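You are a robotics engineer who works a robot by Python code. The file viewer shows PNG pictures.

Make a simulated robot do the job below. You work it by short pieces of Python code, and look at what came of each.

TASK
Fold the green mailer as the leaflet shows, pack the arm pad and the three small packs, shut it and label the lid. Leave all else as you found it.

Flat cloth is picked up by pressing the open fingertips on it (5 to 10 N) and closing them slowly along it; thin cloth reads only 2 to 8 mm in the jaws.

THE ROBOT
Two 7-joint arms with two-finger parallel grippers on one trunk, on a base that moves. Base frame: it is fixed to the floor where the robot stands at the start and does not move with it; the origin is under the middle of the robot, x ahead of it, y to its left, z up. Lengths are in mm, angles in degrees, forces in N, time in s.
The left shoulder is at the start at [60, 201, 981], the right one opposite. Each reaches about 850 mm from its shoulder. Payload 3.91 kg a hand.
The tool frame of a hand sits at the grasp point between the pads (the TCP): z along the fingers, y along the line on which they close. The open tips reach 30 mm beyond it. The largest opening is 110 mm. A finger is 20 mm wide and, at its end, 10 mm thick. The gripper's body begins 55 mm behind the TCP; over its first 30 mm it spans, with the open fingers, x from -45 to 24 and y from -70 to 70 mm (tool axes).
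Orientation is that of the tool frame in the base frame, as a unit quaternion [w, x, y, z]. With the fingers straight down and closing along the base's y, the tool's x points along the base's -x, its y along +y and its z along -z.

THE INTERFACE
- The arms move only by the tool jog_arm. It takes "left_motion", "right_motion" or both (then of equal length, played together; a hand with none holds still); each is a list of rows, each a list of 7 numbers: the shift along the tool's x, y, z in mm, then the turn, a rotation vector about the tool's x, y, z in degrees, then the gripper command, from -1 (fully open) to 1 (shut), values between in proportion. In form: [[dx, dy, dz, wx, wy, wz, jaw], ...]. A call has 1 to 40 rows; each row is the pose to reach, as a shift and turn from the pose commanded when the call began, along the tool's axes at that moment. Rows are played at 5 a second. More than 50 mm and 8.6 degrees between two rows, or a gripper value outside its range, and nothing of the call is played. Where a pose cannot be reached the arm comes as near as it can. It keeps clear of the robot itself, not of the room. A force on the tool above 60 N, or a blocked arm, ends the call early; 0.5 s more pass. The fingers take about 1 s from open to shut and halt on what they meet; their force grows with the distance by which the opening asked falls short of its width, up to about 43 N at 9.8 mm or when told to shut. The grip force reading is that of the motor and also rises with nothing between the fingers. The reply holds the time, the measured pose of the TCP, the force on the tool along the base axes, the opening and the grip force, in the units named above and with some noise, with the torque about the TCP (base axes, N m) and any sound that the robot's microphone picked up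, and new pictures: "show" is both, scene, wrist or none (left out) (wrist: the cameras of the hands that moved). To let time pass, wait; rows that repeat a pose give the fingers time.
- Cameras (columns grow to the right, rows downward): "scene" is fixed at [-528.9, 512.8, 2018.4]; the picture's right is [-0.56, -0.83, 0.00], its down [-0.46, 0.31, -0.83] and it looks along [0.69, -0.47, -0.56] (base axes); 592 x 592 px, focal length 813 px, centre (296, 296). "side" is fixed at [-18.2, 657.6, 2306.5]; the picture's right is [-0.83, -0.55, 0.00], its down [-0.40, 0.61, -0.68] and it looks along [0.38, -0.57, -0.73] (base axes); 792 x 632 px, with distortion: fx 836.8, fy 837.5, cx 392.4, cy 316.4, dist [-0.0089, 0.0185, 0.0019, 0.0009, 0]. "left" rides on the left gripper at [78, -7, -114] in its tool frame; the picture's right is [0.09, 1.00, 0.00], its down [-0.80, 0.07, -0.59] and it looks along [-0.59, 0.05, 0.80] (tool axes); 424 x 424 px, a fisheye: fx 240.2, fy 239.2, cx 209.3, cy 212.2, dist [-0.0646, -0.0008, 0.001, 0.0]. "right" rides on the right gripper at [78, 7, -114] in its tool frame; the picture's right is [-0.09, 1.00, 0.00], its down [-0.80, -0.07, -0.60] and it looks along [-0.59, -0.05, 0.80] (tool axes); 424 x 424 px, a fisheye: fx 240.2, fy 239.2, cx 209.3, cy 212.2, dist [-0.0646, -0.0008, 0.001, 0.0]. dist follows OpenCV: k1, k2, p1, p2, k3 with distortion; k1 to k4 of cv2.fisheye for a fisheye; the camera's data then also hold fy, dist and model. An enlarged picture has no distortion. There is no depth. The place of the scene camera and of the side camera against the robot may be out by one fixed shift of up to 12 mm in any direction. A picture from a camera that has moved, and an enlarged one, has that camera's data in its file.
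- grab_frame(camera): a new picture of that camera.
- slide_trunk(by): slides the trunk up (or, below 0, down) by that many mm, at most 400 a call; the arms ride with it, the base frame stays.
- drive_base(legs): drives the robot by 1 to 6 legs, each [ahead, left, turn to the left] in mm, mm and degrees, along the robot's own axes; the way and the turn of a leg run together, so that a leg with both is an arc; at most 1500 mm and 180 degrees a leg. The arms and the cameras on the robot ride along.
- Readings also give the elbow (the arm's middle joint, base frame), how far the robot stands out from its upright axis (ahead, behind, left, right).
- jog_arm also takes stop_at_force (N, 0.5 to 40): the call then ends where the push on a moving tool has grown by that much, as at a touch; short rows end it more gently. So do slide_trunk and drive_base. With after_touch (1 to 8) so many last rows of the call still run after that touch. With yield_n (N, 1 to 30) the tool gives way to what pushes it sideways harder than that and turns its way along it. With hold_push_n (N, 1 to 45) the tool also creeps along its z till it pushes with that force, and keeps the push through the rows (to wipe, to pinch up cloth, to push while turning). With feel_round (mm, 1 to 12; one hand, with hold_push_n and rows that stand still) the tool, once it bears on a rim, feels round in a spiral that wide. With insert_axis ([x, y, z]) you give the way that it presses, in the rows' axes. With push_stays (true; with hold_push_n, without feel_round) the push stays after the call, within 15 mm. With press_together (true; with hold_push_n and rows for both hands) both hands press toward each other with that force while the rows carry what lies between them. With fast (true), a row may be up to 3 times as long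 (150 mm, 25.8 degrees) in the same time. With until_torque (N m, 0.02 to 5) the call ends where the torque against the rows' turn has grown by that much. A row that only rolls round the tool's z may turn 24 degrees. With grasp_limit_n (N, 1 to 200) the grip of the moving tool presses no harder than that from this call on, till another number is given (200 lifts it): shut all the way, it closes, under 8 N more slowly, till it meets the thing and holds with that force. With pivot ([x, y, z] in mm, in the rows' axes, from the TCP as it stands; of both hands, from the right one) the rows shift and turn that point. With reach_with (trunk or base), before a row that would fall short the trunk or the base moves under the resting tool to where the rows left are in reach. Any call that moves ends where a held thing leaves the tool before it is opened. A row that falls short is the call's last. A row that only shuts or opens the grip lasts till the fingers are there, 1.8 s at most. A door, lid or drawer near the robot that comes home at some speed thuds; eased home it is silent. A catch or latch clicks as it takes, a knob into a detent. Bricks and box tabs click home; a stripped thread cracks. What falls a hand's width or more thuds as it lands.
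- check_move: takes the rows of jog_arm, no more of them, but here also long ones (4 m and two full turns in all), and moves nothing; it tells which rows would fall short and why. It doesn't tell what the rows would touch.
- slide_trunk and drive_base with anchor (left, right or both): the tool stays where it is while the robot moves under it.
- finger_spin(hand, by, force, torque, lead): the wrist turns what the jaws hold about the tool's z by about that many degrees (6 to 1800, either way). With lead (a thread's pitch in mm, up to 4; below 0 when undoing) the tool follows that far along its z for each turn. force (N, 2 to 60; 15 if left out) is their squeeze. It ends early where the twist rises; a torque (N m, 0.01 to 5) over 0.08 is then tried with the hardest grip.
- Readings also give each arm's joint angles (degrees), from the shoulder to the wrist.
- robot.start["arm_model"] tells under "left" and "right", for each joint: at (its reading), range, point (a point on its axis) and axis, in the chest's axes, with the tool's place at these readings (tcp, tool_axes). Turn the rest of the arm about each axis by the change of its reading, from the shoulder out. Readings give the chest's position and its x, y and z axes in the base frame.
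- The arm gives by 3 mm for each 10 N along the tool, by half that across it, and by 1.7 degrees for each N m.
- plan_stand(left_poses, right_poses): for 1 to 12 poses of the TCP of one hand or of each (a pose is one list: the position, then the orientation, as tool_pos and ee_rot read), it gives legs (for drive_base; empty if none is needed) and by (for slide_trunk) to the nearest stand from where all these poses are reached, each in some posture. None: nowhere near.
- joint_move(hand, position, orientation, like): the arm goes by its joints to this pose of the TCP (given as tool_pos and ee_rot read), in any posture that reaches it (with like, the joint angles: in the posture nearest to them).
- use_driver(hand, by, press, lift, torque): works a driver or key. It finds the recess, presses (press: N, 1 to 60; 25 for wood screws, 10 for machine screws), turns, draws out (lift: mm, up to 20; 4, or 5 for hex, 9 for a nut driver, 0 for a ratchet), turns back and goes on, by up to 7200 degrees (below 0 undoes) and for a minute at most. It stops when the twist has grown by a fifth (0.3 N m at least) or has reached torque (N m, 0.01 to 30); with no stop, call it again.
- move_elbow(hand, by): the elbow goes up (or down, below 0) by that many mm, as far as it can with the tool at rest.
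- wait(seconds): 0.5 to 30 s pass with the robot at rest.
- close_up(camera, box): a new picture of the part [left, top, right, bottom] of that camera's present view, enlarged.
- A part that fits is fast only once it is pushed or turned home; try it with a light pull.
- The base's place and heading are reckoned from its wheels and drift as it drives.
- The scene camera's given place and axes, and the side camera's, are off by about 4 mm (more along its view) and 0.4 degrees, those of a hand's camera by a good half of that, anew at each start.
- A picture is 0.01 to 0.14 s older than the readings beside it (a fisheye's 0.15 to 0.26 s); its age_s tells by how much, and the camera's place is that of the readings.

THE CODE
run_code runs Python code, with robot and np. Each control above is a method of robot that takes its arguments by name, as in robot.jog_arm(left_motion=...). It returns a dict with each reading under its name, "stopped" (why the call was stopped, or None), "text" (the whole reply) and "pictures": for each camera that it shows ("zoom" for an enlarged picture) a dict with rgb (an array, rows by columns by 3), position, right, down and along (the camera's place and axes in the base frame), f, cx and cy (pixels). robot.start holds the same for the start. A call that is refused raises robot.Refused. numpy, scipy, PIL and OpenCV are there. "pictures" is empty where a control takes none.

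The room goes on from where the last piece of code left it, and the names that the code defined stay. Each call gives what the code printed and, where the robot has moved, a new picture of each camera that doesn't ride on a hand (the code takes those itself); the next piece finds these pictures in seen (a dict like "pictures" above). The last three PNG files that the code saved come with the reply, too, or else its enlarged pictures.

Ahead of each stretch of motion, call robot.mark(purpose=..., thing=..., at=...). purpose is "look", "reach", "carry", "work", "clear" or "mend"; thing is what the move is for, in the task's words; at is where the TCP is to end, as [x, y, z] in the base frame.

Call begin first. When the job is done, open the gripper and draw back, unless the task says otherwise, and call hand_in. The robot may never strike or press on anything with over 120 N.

Request:
begin()

```text
The code runs in /workdir/runs/start0.
time: 0.0
left_tool_pos: [370.6, -74.9, 1086.2]
left_ee_rot: [-0.001, 0.0, 1.0, 0.001]
left_force: [0.0, -0.2, 1.1]
left_torque: [0.02, -0.01, -0.02]
left_width: 110.0
left_finger_force: 0.0
left_joint angles: [-52.0, 32.1, -3.5, 74.6, -11.2, 88.7, 50.5]
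left_elbow: [170.9, 165.9, 1297.2]
right_tool_pos: [322.6, -401.8, 1067.3]
right_ee_rot: [-0.001, 0.0, 1.0, 0.001]
right_force: [-0.4, 0.3, -0.4]
right_torque: [0.02, -0.03, 0.03]
right_width: 109.9
right_finger_force: 0.1
right_joint angles: [18.2, -6.2, 0.0, 95.1, -19.1, 84.8, -17.5]
right_elbow: [24.2, -306.2, 1303.2]
trunk travel left (down, up): [-425.0, 165.0]
robot x, y, heading: [2.4, 0.4, 0.1]
stands out: [423.0, 287.0, 297.0, 471.0]
chest position: [1.8, -0.1, 980.6]
chest axes: [[1.0, 0.0, -0.0011], [0.0, 1.0, 0.001], [0.0011, -0.001, 1.0]]
at 0 s; pictures: scene, side
```

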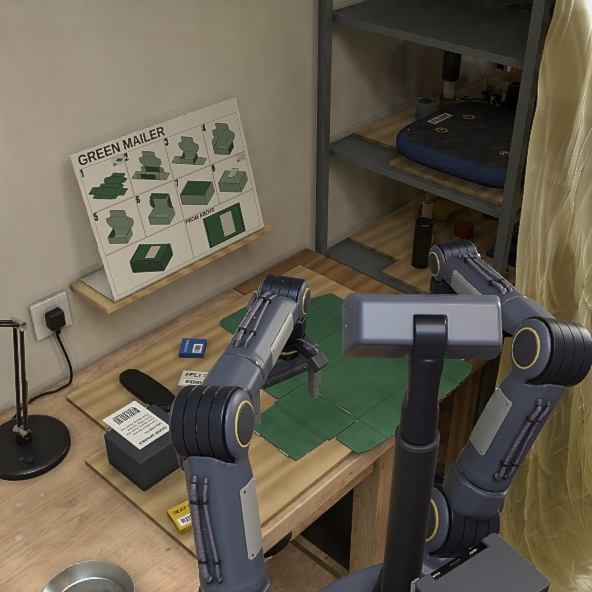

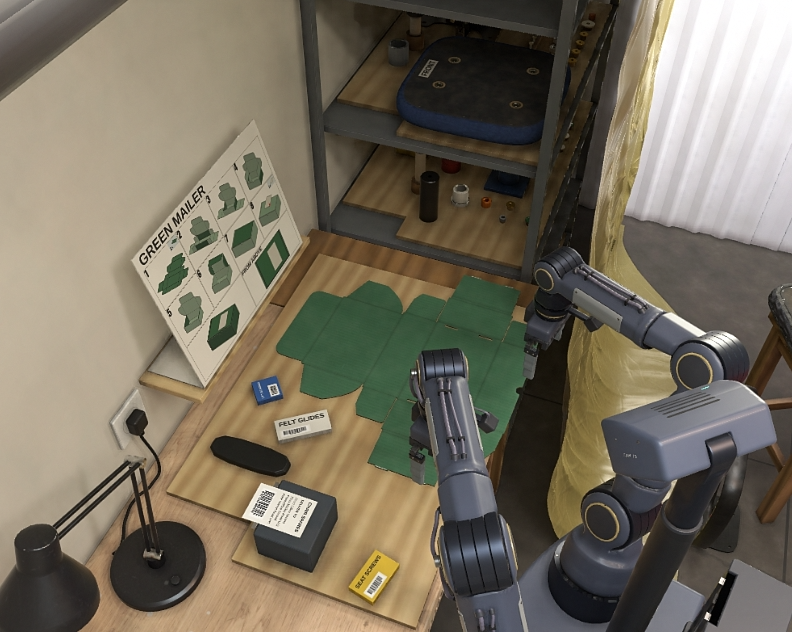

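```python
from PIL import Image
import cv2, json
print(robot.start.keys())
def save(p,name):
    Image.fromarray(p['rgb']).save(name)
r=robot.close_up(camera='scene',box=[60,90,280,310]); print(r['text']); print({k:v for k,v in r['pictures']['zoom'].items() if k!='rgb'}, r['pictures']['zoom']['rgb'].shape)
save(r['pictures']['zoom'],'a.png')
r=robot.close_up(camera='side',box=[250,250,560,510]); save(r['pictures']['zoom'],'b.png')
r=robot.close_up(camera='side',box=[160,360,440,630]); save(r['pictures']['zoom'],'c.png')
print(robot.start['arm_model'])
```

```text
dict_keys(['stopped', 'text', 'time', 'left_tool_pos', 'left_ee_rot', 'left_force', 'left_torque', 'left_width', 'left_finger_force', 'left_joint angles', 'left_elbow', 'right_tool_pos', 'right_ee_rot', 'right_force', 'right_torque', 'right_width', 'right_finger_force', 'right_joint angles', 'right_elbow', 'trunk travel left (down, up)', 'robot x, y, heading', 'stands out', 'chest position', 'chest axes', 'pictures', 'arm_model'])
2.69 times; it has an f, cx and cy of its own
{'position': array([-528.9,  512.8, 2018.4]), 'right': array([-0.5594, -0.8289,  0.    ]), 'down': array([-0.4609,  0.3111, -0.8311]), 'along': array([ 0.6889, -0.465 , -0.5561]), 'f': 2188.4, 'cx': 635.1, 'cy': 554.3, 'age_s': 0.064} (592, 592, 3)
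{'left': {'at': [-52.0, 32.08, -3.55, 74.6, -11.19, 88.7, 50.51], 'range': [[-129.0, 129.0], [-84.0, 118.0], [-147.0, 147.0], [2.0, 152.0], [-164.0, 164.0], [-115.0, 115.0], [-172.0, 172.0]], 'point': [[59.0, 147.1, -151.0], [58.9, 202.4, 0.1], [91.9, 192.1, 95.4], [169.0, 168.1, 317.8], [232.5, 91.1, 315.7], [367.4, -72.6, 311.2], [367.4, -72.7, 241.2]], 'axis': [[-0.0011, 0.3439, 0.939], [0.7883, 0.5781, -0.2108], [-0.3258, 0.1016, -0.94], [0.7545, 0.627, -0.1938], [-0.6358, 0.7716, 0.0212], [0.7718, 0.6359, 0.0002], [-0.0011, 0.0011, 1.0]], 'slides': [False, False, False, False, False, False, False], 'tcp': [367.6, -72.9, 106.2], 'tool_axes': [[-1.0, 0.0, -0.0011], [0.0, 1.0, -0.001], [0.0011, -0.0011, -1.0]]}, 'right': {'at': [18.17, -6.19, -0.04, 95.14, -19.07, 84.84, -17.51], 'range': [[-129.0, 129.0], [-84.0, 118.0], [-147.0, 147.0], [2.0, 152.0], [-164.0, 164.0], [-115.0, 115.0], [-172.0, 172.0]], 'point': [[59.0, -145.4, -150.7], [58.9, -200.4, 0.5], [48.4, -231.7, 96.4], [23.9, -304.6, 320.1], [118.7, -334.5, 311.3], [320.2, -398.2, 292.5], [320.3, -398.2, 222.5]], 'axis': [[0.0011, 0.3419, -0.9397], [0.3115, 0.8928, 0.3252], [-0.1035, -0.3083, 0.9456], [0.3121, 0.8926, 0.3252], [0.9499, -0.2999, -0.0886], [0.301, 0.9536, -0.0003], [0.0012, -0.0007, -1.0]], 'slides': [False, False, False, False, False, False, False], 'tcp': [320.5, -398.3, 87.5], 'tool_axes': [[-1.0, 0.0001, -0.0012], [0.0001, 1.0, -0.0007], [0.0012, -0.0007, -1.0]]}}
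at 0 s; pictures: a.png, b.png, c.png
```

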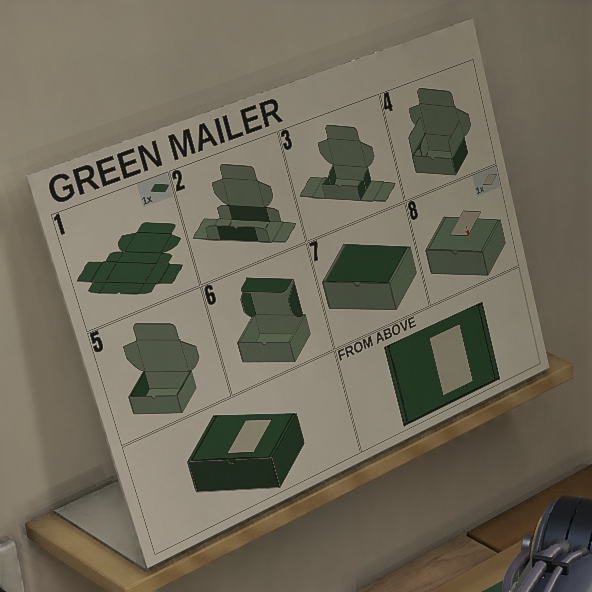

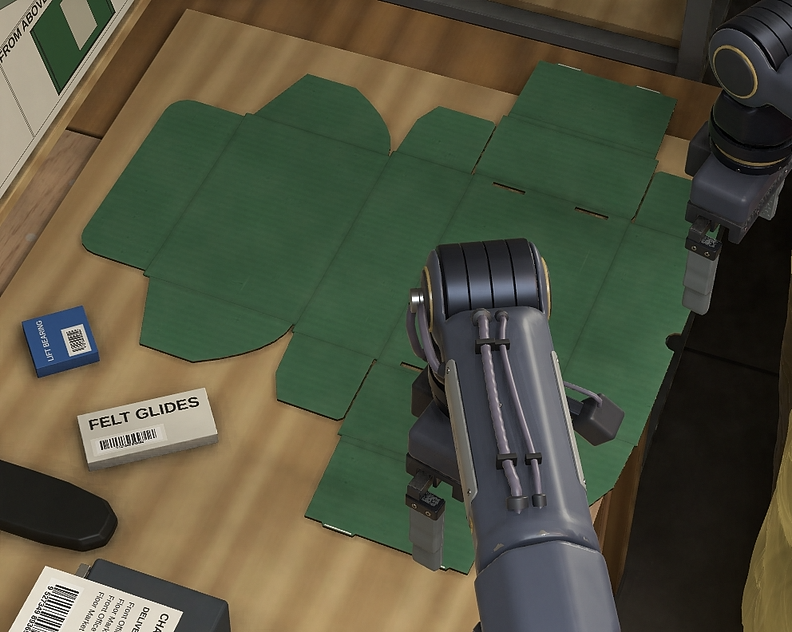

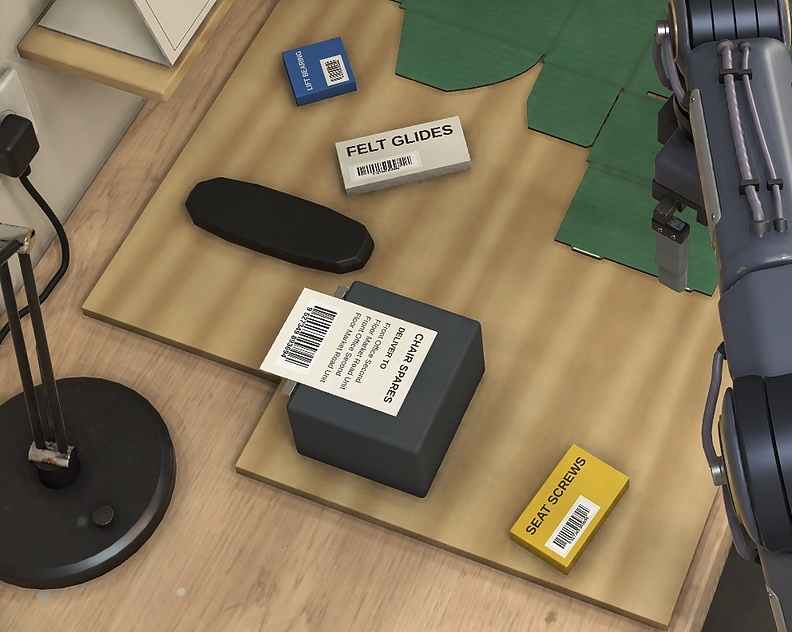

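```python
def cu(cam,box,name=None):
    r=robot.close_up(camera=cam,box=box); p=r['pictures']['zoom']
    if name: save(p,name)
    return p
def up(p,name,s=1.6):
    im=cv2.resize(p['rgb'],None,fx=s,fy=s,interpolation=cv2.INTER_CUBIC); Image.fromarray(im).save(name)
up(cu('scene',[75,125,175,225]),'a.png')
up(cu('scene',[160,105,260,205]),'b.png')
up(cu('scene',[95,180,195,280]),'c.png')
```

```text
at 0 s; pictures: a.png, b.png, c.png
```

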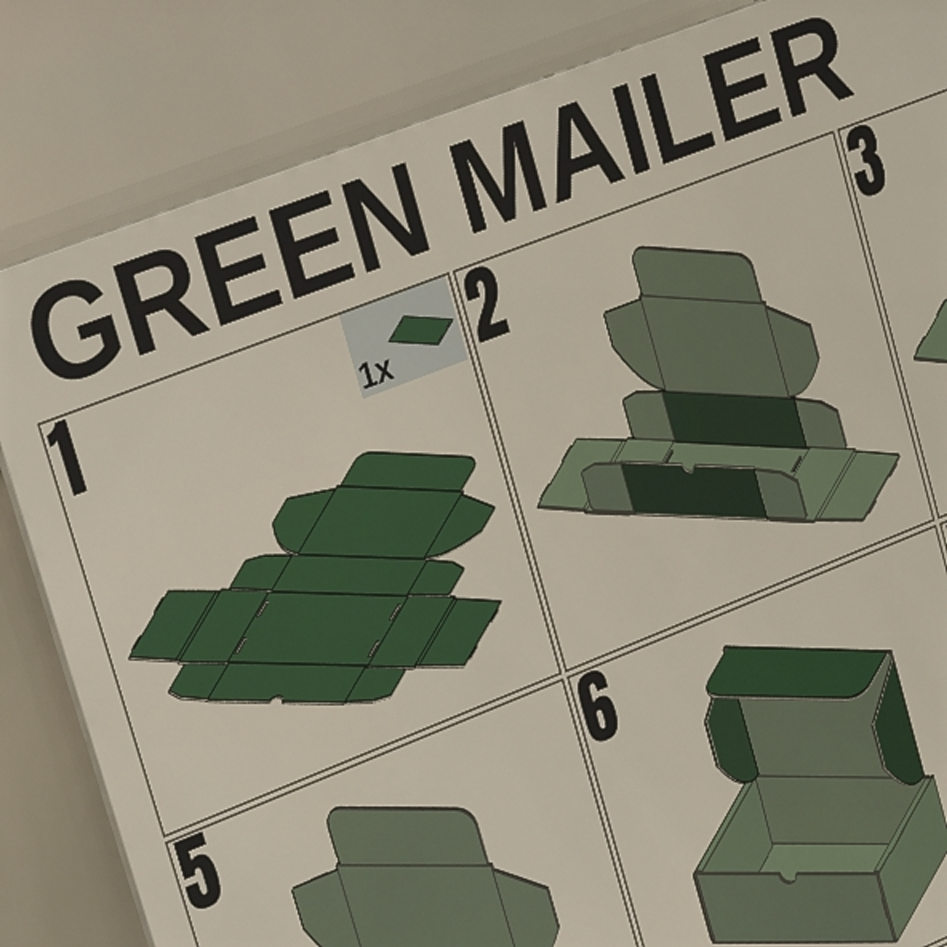

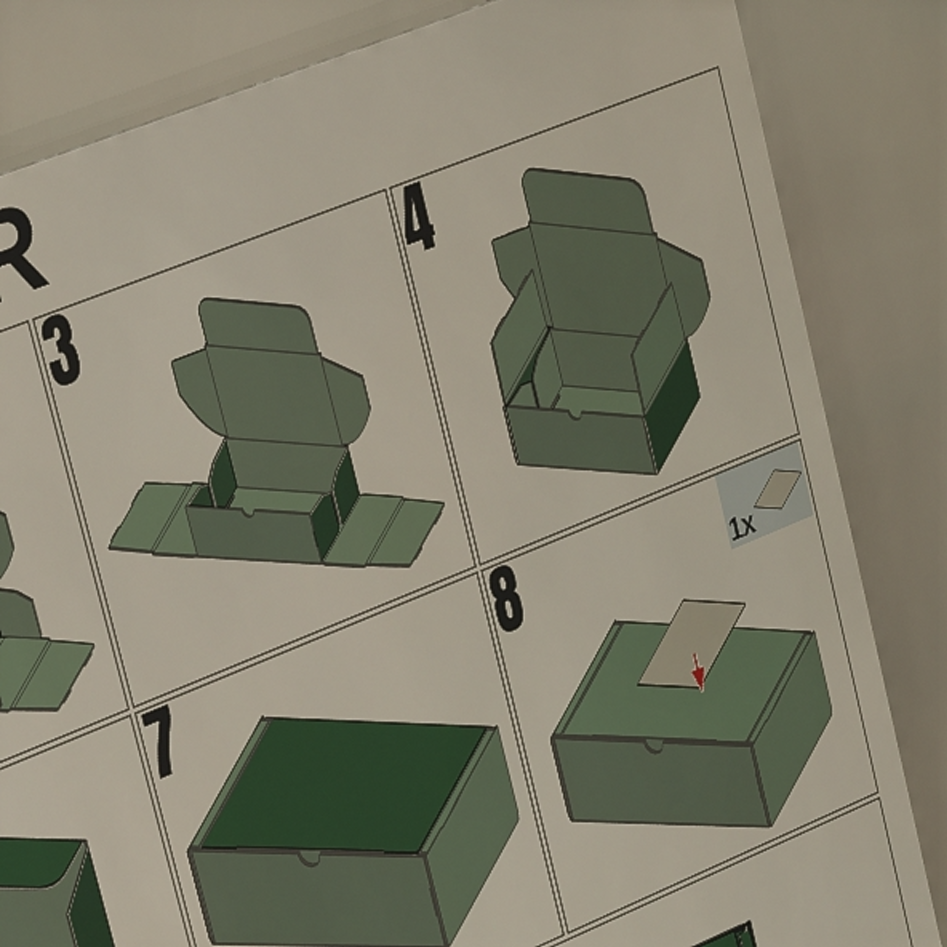

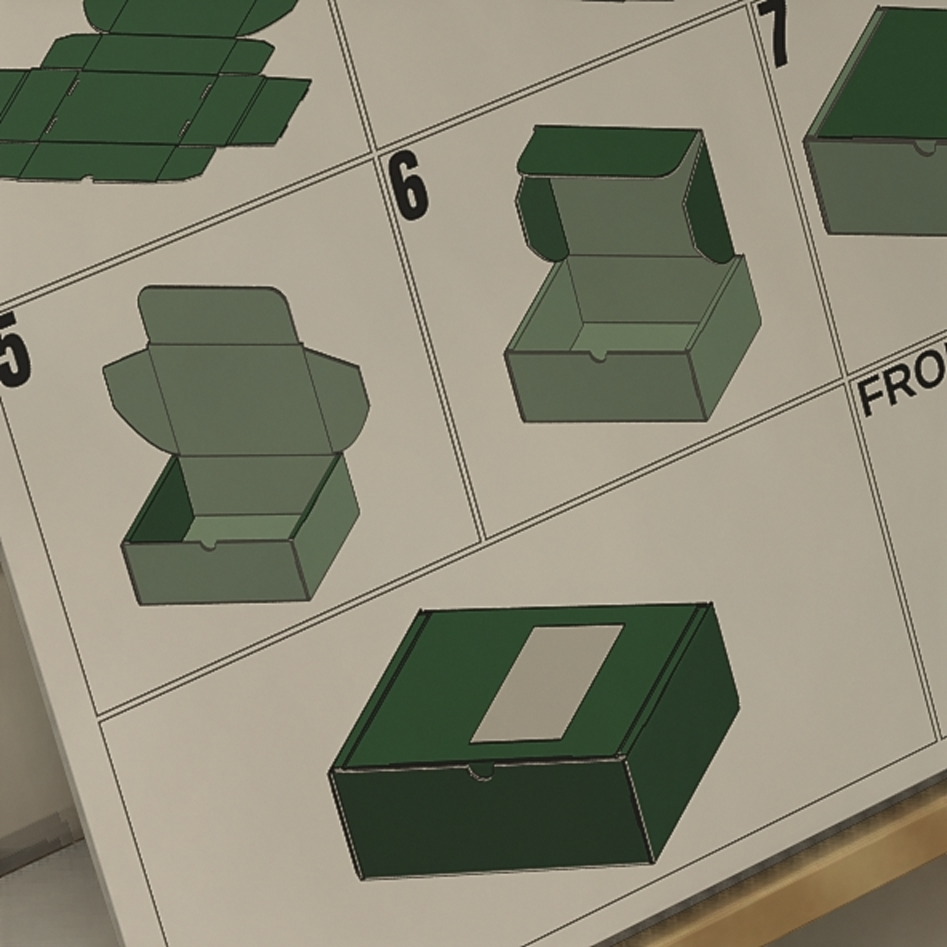

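```python
up(cu('scene',[165,160,265,260]),'a.png')
L=robot.grab_frame(camera='left')['pictures']['left']; R=robot.grab_frame(camera='right')['pictures']['right']
print({k:v for k,v in L.items() if k!='rgb'})
up(L,'b.png',2); up(R,'c.png',2)
```

```text
{'position': array([ 293.2,  -81.4, 1199.2]), 'right': array([-0.0889,  0.996 ,  0.0032]), 'down': array([0.8024, 0.0697, 0.5927]), 'along': array([ 0.5901,  0.0553, -0.8055]), 'f': 240.2, 'cx': 209.3, 'cy': 212.2, 'fy': 239.2, 'dist': array([-0.0646, -0.0008,  0.001 ,  0.    ]), 'model': 'fisheye', 'age_s': 0.219}
at 0 s; pictures: a.png, b.png, c.png
```

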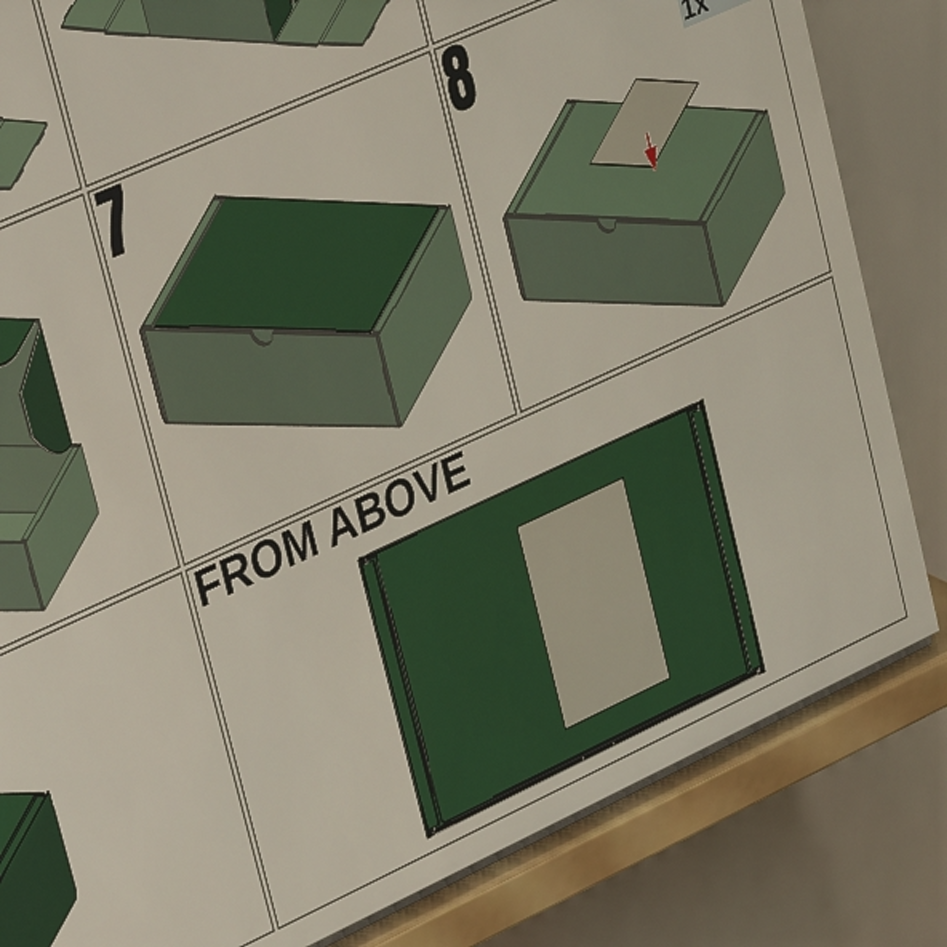

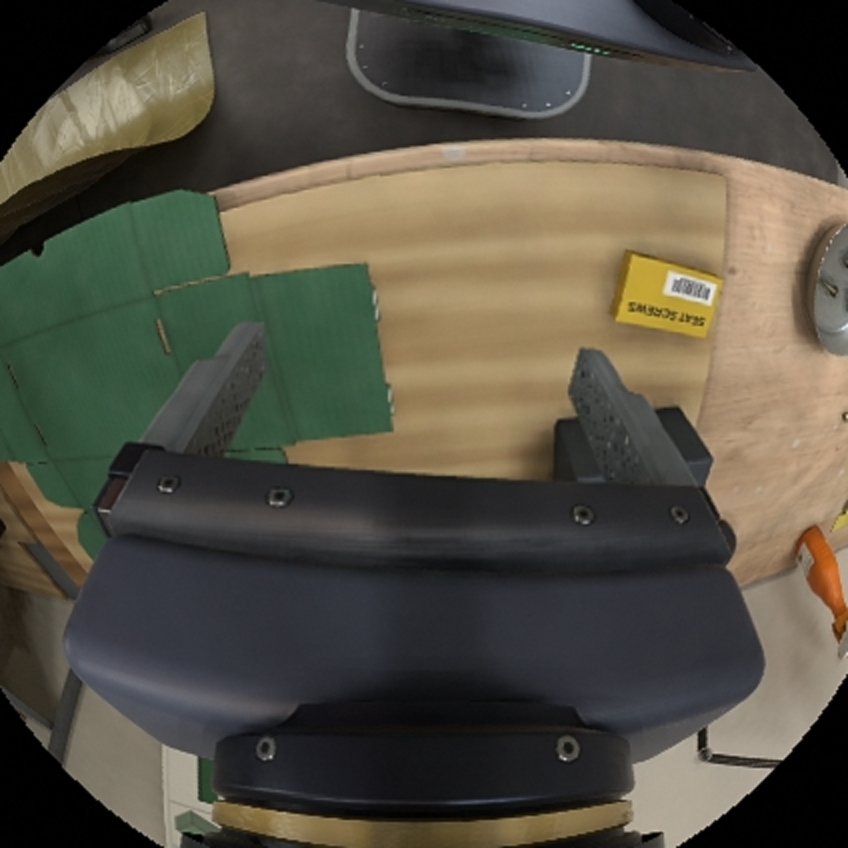

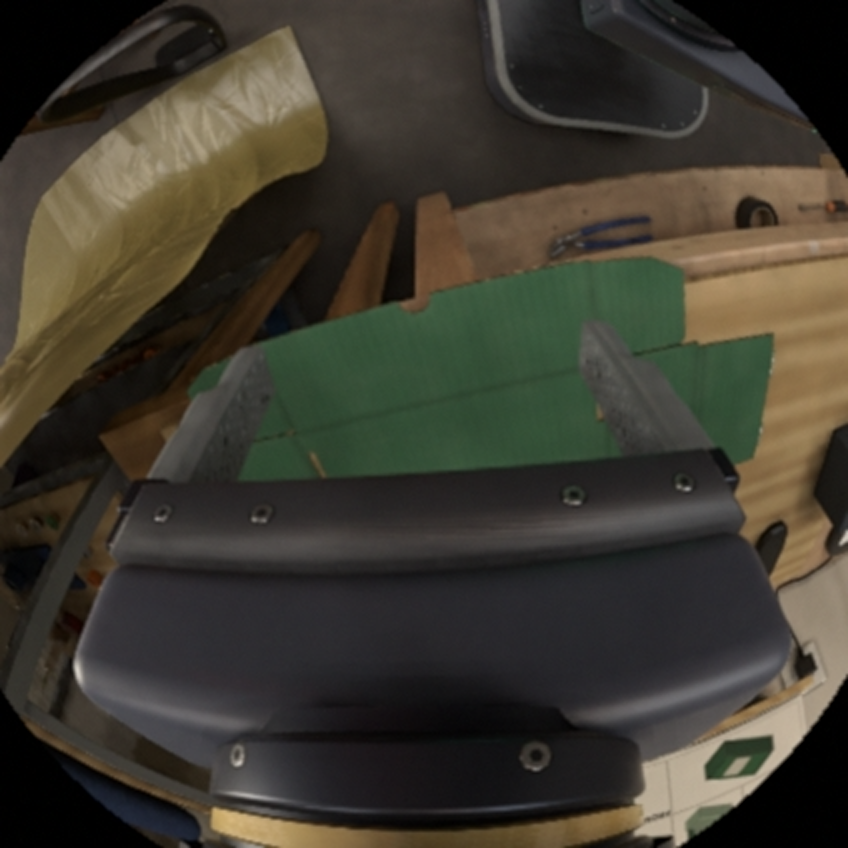

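```python
from scipy.spatial.transform import Rotation as Rot
from scipy.optimize import least_squares
np.set_printoptions(precision=1,suppress=True,linewidth=150)
def camR(p):
    M=np.array([p['right'],p['down'],p['along']],float); U,S,V=np.linalg.svd(M); return U@V
def proj(p,X):
    X=np.asarray(X,float); sh=X.shape[:-1]; X=X.reshape(-1,3)
    c=(X-p['position'])@camR(p).T
    fx=p['f']; fy=p.get('fy',fx); d=p.get('dist',None)
    if p.get('model')=='fisheye':
        r=np.hypot(c[:,0],c[:,1])+1e-9; th=np.arctan2(r,c[:,2]); t2=th*th
        td=th*(1+d[0]*t2+d[1]*t2**2+d[2]*t2**3+d[3]*t2**4)
        x=c[:,0]/r*td; y=c[:,1]/r*td
    else:
        x=c[:,0]/c[:,2]; y=c[:,1]/c[:,2]
        if d is not None and len(d)==5:
            r2=x*x+y*y; k=1+d[0]*r2+d[1]*r2**2+d[4]*r2**3
            x,y=x*k+2*d[2]*x*y+d[3]*(r2+2*x*x), y*k+d[2]*(r2+2*y*y)+2*d[3]*x*y
    return np.stack([fx*x+p['cx'],fy*y+p['cy']],-1).reshape(sh+(2,))
def ray(p,uv):
    fx=p['f']; fy=p.get('fy',fx); d=p.get('dist',None)
    x=(uv[0]-p['cx'])/fx; y=(uv[1]-p['cy'])/fy
    if p.get('model')=='fisheye':
        td=np.hypot(x,y)+1e-12; th=td
        for i in range(30):
            t2=th*th; th=td/(1+d[0]*t2+d[1]*t2**2+d[2]*t2**3+d[3]*t2**4)
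        v=np.array([x/td*np.sin(th),y/td*np.sin(th),np.cos(th)])
    else:
        if d is not None and len(d)==5:
            x0,y0=x,y
            for i in range(10):
                r2=x*x+y*y; k=1+d[0]*r2+d[1]*r2**2+d[4]*r2**3
                x,y=(x0-2*d[2]*x*y-d[3]*(r2+2*x*x))/k,(y0-d[2]*(r2+2*y*y)-2*d[3]*x*y)/k
        v=np.array([x,y,1.])
    v=camR(p).T@v
    return np.array(p['position'],float),v/np.linalg.norm(v)
def onz(p,uv,z):
    o,v=ray(p,uv); return o+v*(z-o[2])/v[2]
def tri(*obs):
    A=np.zeros((3,3)); b=np.zeros(3); rs=[]
    for p,uv in obs:
        o,v=ray(p,uv); M=np.eye(3)-np.outer(v,v); A+=M; b+=M@o; rs.append((o,M))
    X=np.linalg.solve(A,b); return X,np.array([np.linalg.norm(M@(X-o)) for o,M in rs])
S0=robot.start['pictures']['side']; C0=robot.start['pictures']['scene']
print({k:v for k,v in S0.items() if k!='rgb'})
A1=cu('side',[265,265,425,400],'a.png'); A2=cu('scene',[205,290,345,430],'b.png'); A3=cu('scene',[240,340,400,500],'c.png')
```

```text
{'position': array([ -18.2,  657.6, 2306.5]), 'right': array([-0.8, -0.6,  0. ]), 'down': array([-0.4,  0.6, -0.7]), 'along': array([ 0.4, -0.6, -0.7]), 'f': 836.8, 'cx': 392.4, 'cy': 316.4, 'fy': 837.5, 'dist': array([-0.,  0.,  0.,  0.,  0.]), 'model': 'radial', 'age_s': 0.078}
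at 0 s; pictures: a.png, b.png, c.png
```

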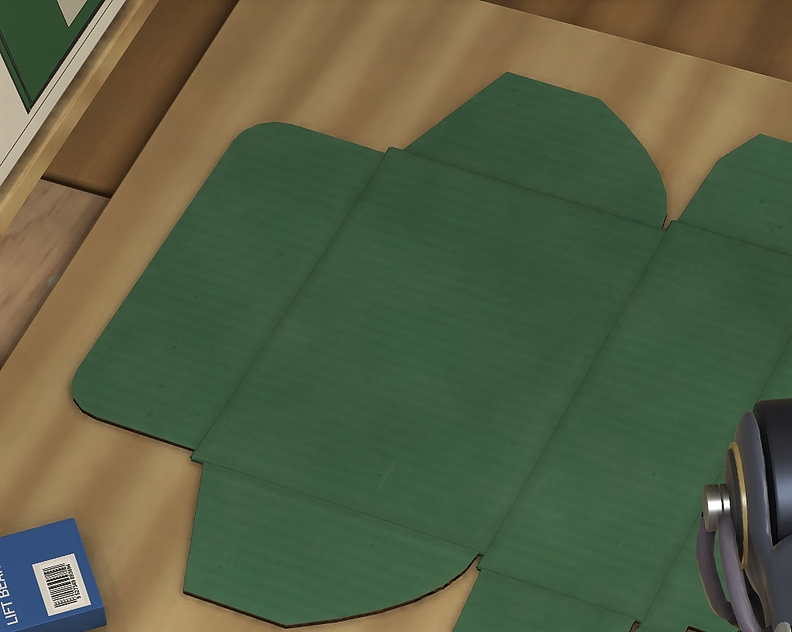

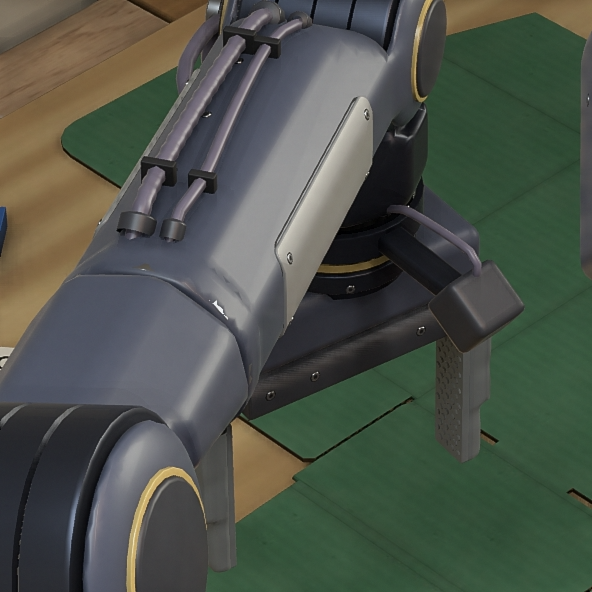

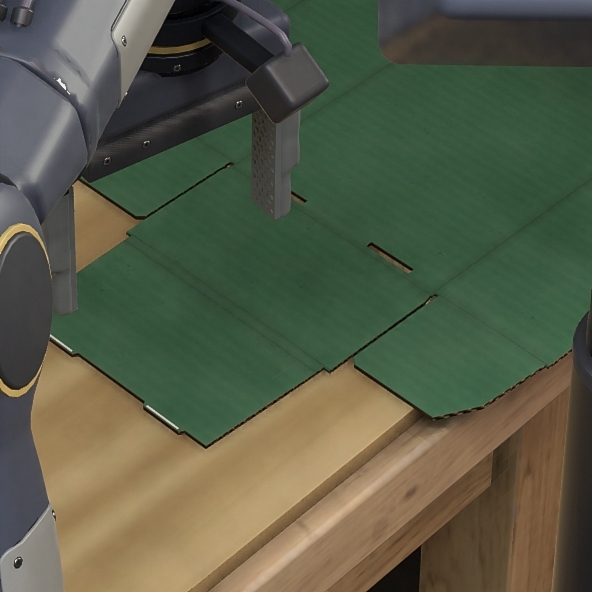

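```python
B=cu('side',[250,250,560,510])
Lz=cu('left',[60,80,220,240],'a.png'); 
print(tri((A3,(206,446)),(L,(367/2,264/2))))
print(tri((B,(305,516)),(L,(392/2,431/2))))
print(tri((A1,(507,72)),(A2,(531,13))))
print(tri((B,(342,418)),(A2,(310,459)),(A3,(142,217))))
print(tri((A3,(206,446)),(R,(773/2,335/2)),(L,(367/2,264/2))))
print(tri((A3,(437,296)),(L,(156/2,292/2))))
print({k:v for k,v in Lz.items() if k!='rgb'})
Rz=cu('right',[90,110,400,300],'b.png')
```

```text
(array([ 385.2, -104.4,  906.5]), array([0.9, 0.9]))
(array([528.3, -82.2, 893.4]), array([2.4, 2.4]))
(array([ 811.9, -496.1,  906.7]), array([0.9, 0.9]))
(array([ 555.5, -175.2,  903.7]), array([0.5, 0.3, 0.3]))
(array([ 388.5, -107.3,  897.2]), array([3.9, 3.1, 1.8]))
(array([ 403.2, -261.6,  912.2]), array([3.8, 3.8]))
{'position': array([ 293.2,  -81.4, 1199.2]), 'right': array([-0.1,  1. ,  0. ]), 'down': array([0.8, 0.1, 0.6]), 'along': array([ 0.6,  0.1, -0.8]), 'f': 448.1, 'cx': 400.8, 'cy': 358.7, 'age_s': 0.219}
at 0 s; pictures: a.png, b.png
```

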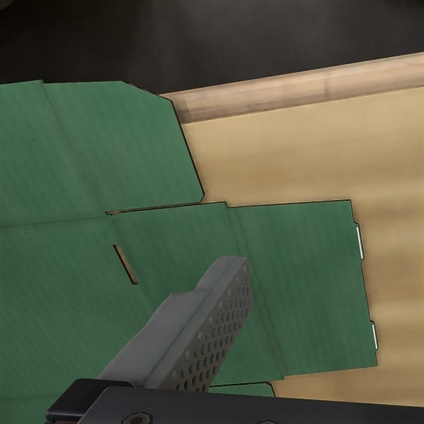

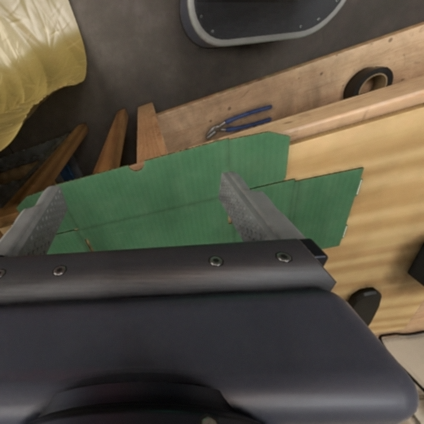

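```python
from PIL import ImageDraw
def rect(pics,z,x0,x1,y0,y1,s=1.0,grid=50,name=None):
    # picture: up = +x, left = +y
    xs=np.arange(x1,x0,-1/s); ys=np.arange(y1,y0,-1/s)
    XX,YY=np.meshgrid(xs,ys,indexing='ij'); P=np.stack([XX,YY,np.full_like(XX,z)],-1)
    out=np.zeros(XX.shape+(3,),np.uint8)
    for p in (pics if isinstance(pics,list) else [pics]):
        uv=proj(p,P).astype(np.float32); h,w=p['rgb'].shape[:2]
        m=(uv[...,0]>=0)&(uv[...,0]<w-1)&(uv[...,1]>=0)&(uv[...,1]<h-1)&(((P-p['position'])@np.array(p['along']))>0)
        im=cv2.remap(p['rgb'],uv[...,0],uv[...,1],cv2.INTER_CUBIC); out[m]=im[m]
    im=Image.fromarray(out); d=ImageDraw.Draw(im)
    if grid:
        for x in range(int(np.ceil(x0/grid))*grid,int(x1)+1,grid):
            r=(x1-x)*s; d.text((2,r-5),str(x),fill=(255,255,0))
            for y in range(int(np.ceil(y0/grid))*grid,int(y1)+1,grid):
                c=(y1-y)*s; d.line([(c-3,r),(c+3,r)],fill=(255,0,0)); d.line([(c,r-3),(c,r+3)],fill=(255,0,0))
        for y in range(int(np.ceil(y0/grid))*grid,int(y1)+1,grid):
            d.text(((y1-y)*s-10,2),str(y),fill=(255,255,0))
    if name: im.save(name)
    return im
def tiles(cam,box,w,h):
    out=[]
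    for u in range(box[0],box[2],w-8):
        for v in range(box[1],box[3],h-8):
            W,H=(792,632) if cam=='side' else ((592,592) if cam=='scene' else (424,424))
            u0=min(u,W-w); v0=min(v,H-h)
            out.append(cu(cam,[u0,v0,u0+w,v0+h]))
    return out
TS=tiles('side',[150,230,560,630],165,132)
TC=tiles('scene',[60,260,500,590],150,150)
rect([S0]+TS,903,250,1050,-750,400,1.2,name='a.png')
rect([C0]+TC,903,250,1050,-750,400,1.2,name='b.png')
rect([L,Lz],903,250,650,-550,250,1.5,name='c.png')
```

```text
at 0 s; pictures: a.png, b.png, c.png
```

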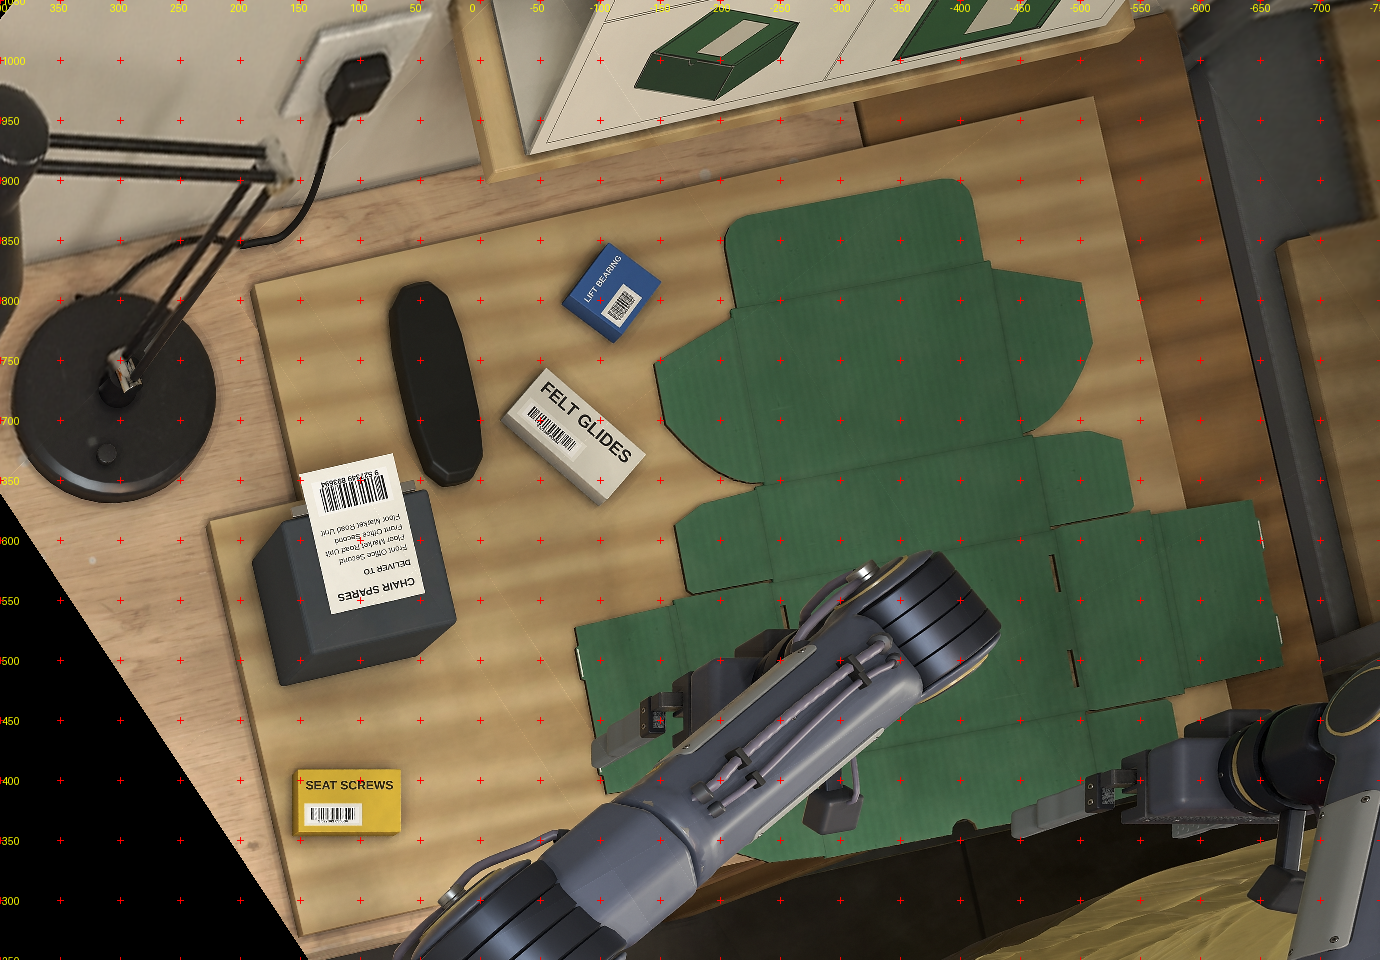

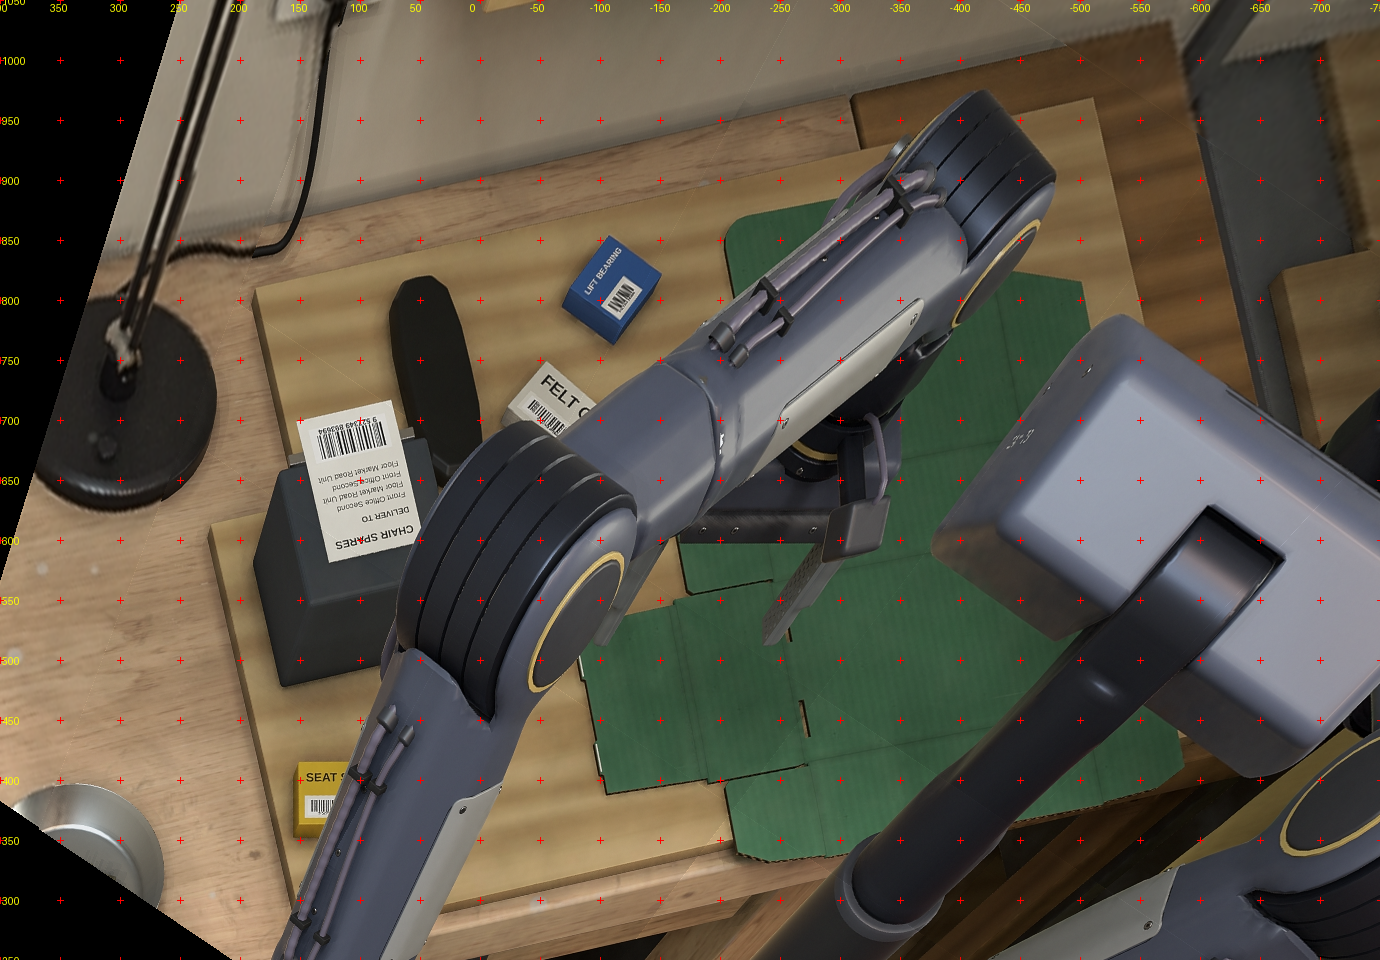

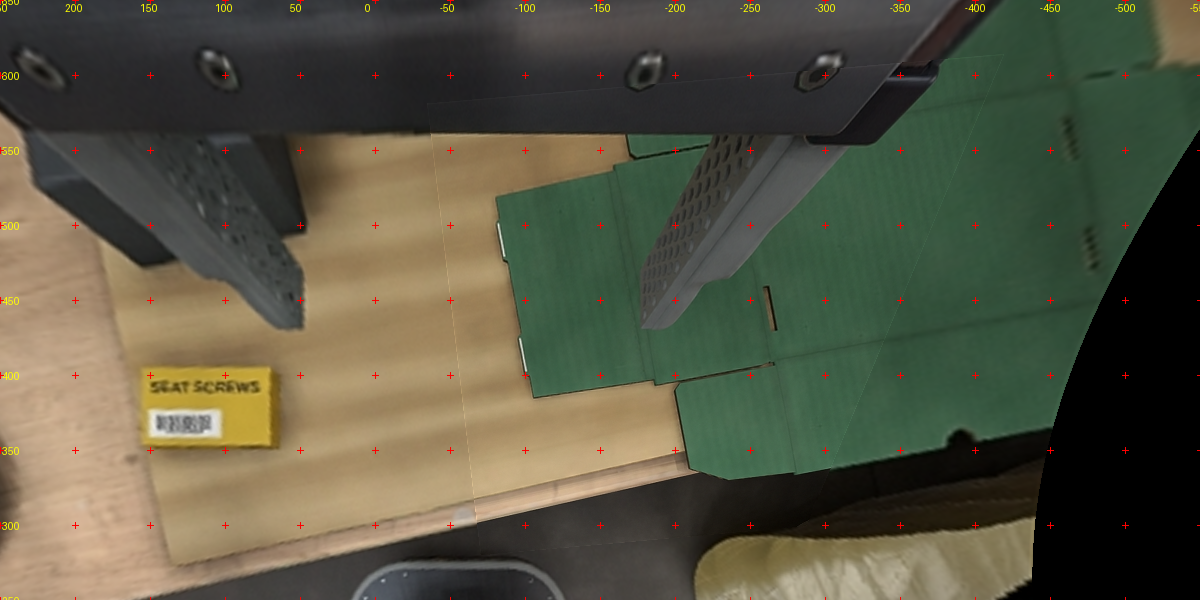

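```python
def Rz_(a):
    a=np.radians(a); return np.array([[np.cos(a),-np.sin(a),0],[np.sin(a),np.cos(a),0],[0,0,1]])
class Frame:
    def __init__(s,o,a): s.o=np.array(o,float); s.a=a; s.R=Rz_(a)
    def w(s,p): return np.asarray(p,float)@s.R.T+s.o
    def l(s,p): return (np.asarray(p,float)-s.o)@s.R
BF=Frame([511.5,-374,903],10.5)
def rectF(pics,F,z,x0,x1,y0,y1,s=1.0,grid=20,name=None,lab=None):
    xs=np.arange(x1,x0,-1/s); ys=np.arange(y1,y0,-1/s)
    XX,YY=np.meshgrid(xs,ys,indexing='ij'); P=F.w(np.stack([XX,YY,np.full_like(XX,z)],-1))
    out=np.zeros(XX.shape+(3,),np.uint8)
    for p in (pics if isinstance(pics,list) else [pics]):
        uv=proj(p,P).astype(np.float32); h,w=p['rgb'].shape[:2]
        m=(uv[...,0]>=0)&(uv[...,0]<w-1)&(uv[...,1]>=0)&(uv[...,1]<h-1)&(((P-p['position'])@np.array(p['along']))>0)
        im=cv2.remap(p['rgb'],uv[...,0],uv[...,1],cv2.INTER_CUBIC); out[m]=im[m]
    im=Image.fromarray(out); d=ImageDraw.Draw(im)
    if grid:
        for x in range(int(np.ceil(x0/grid))*grid,int(x1)+1,grid):
            r=(x1-x)*s; d.text((2,r-5),str(x),fill=(255,255,0))
            for y in range(int(np.ceil(y0/grid))*grid,int(y1)+1,grid):
                c=(y1-y)*s; d.line([(c-2,r),(c+2,r)],fill=(255,0,0)); d.line([(c,r-2),(c,r+2)],fill=(255,0,0))
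        for y in range(int(np.ceil(y0/grid))*grid,int(y1)+1,grid):
            d.text(((y1-y)*s-10,2),str(y),fill=(255,255,0))
    if name: im.save(name)
    return im
rectF([S0]+TS,BF,0,-180,400,-320,320,2,name='a.png')
rectF([C0]+TC,BF,0,-180,180,0,320,4,name='b.png')
rectF([S0]+TS,BF,0,-180,180,-320,0,4,name='c.png')
```

```text
at 0 s; pictures: a.png, b.png, c.png
```

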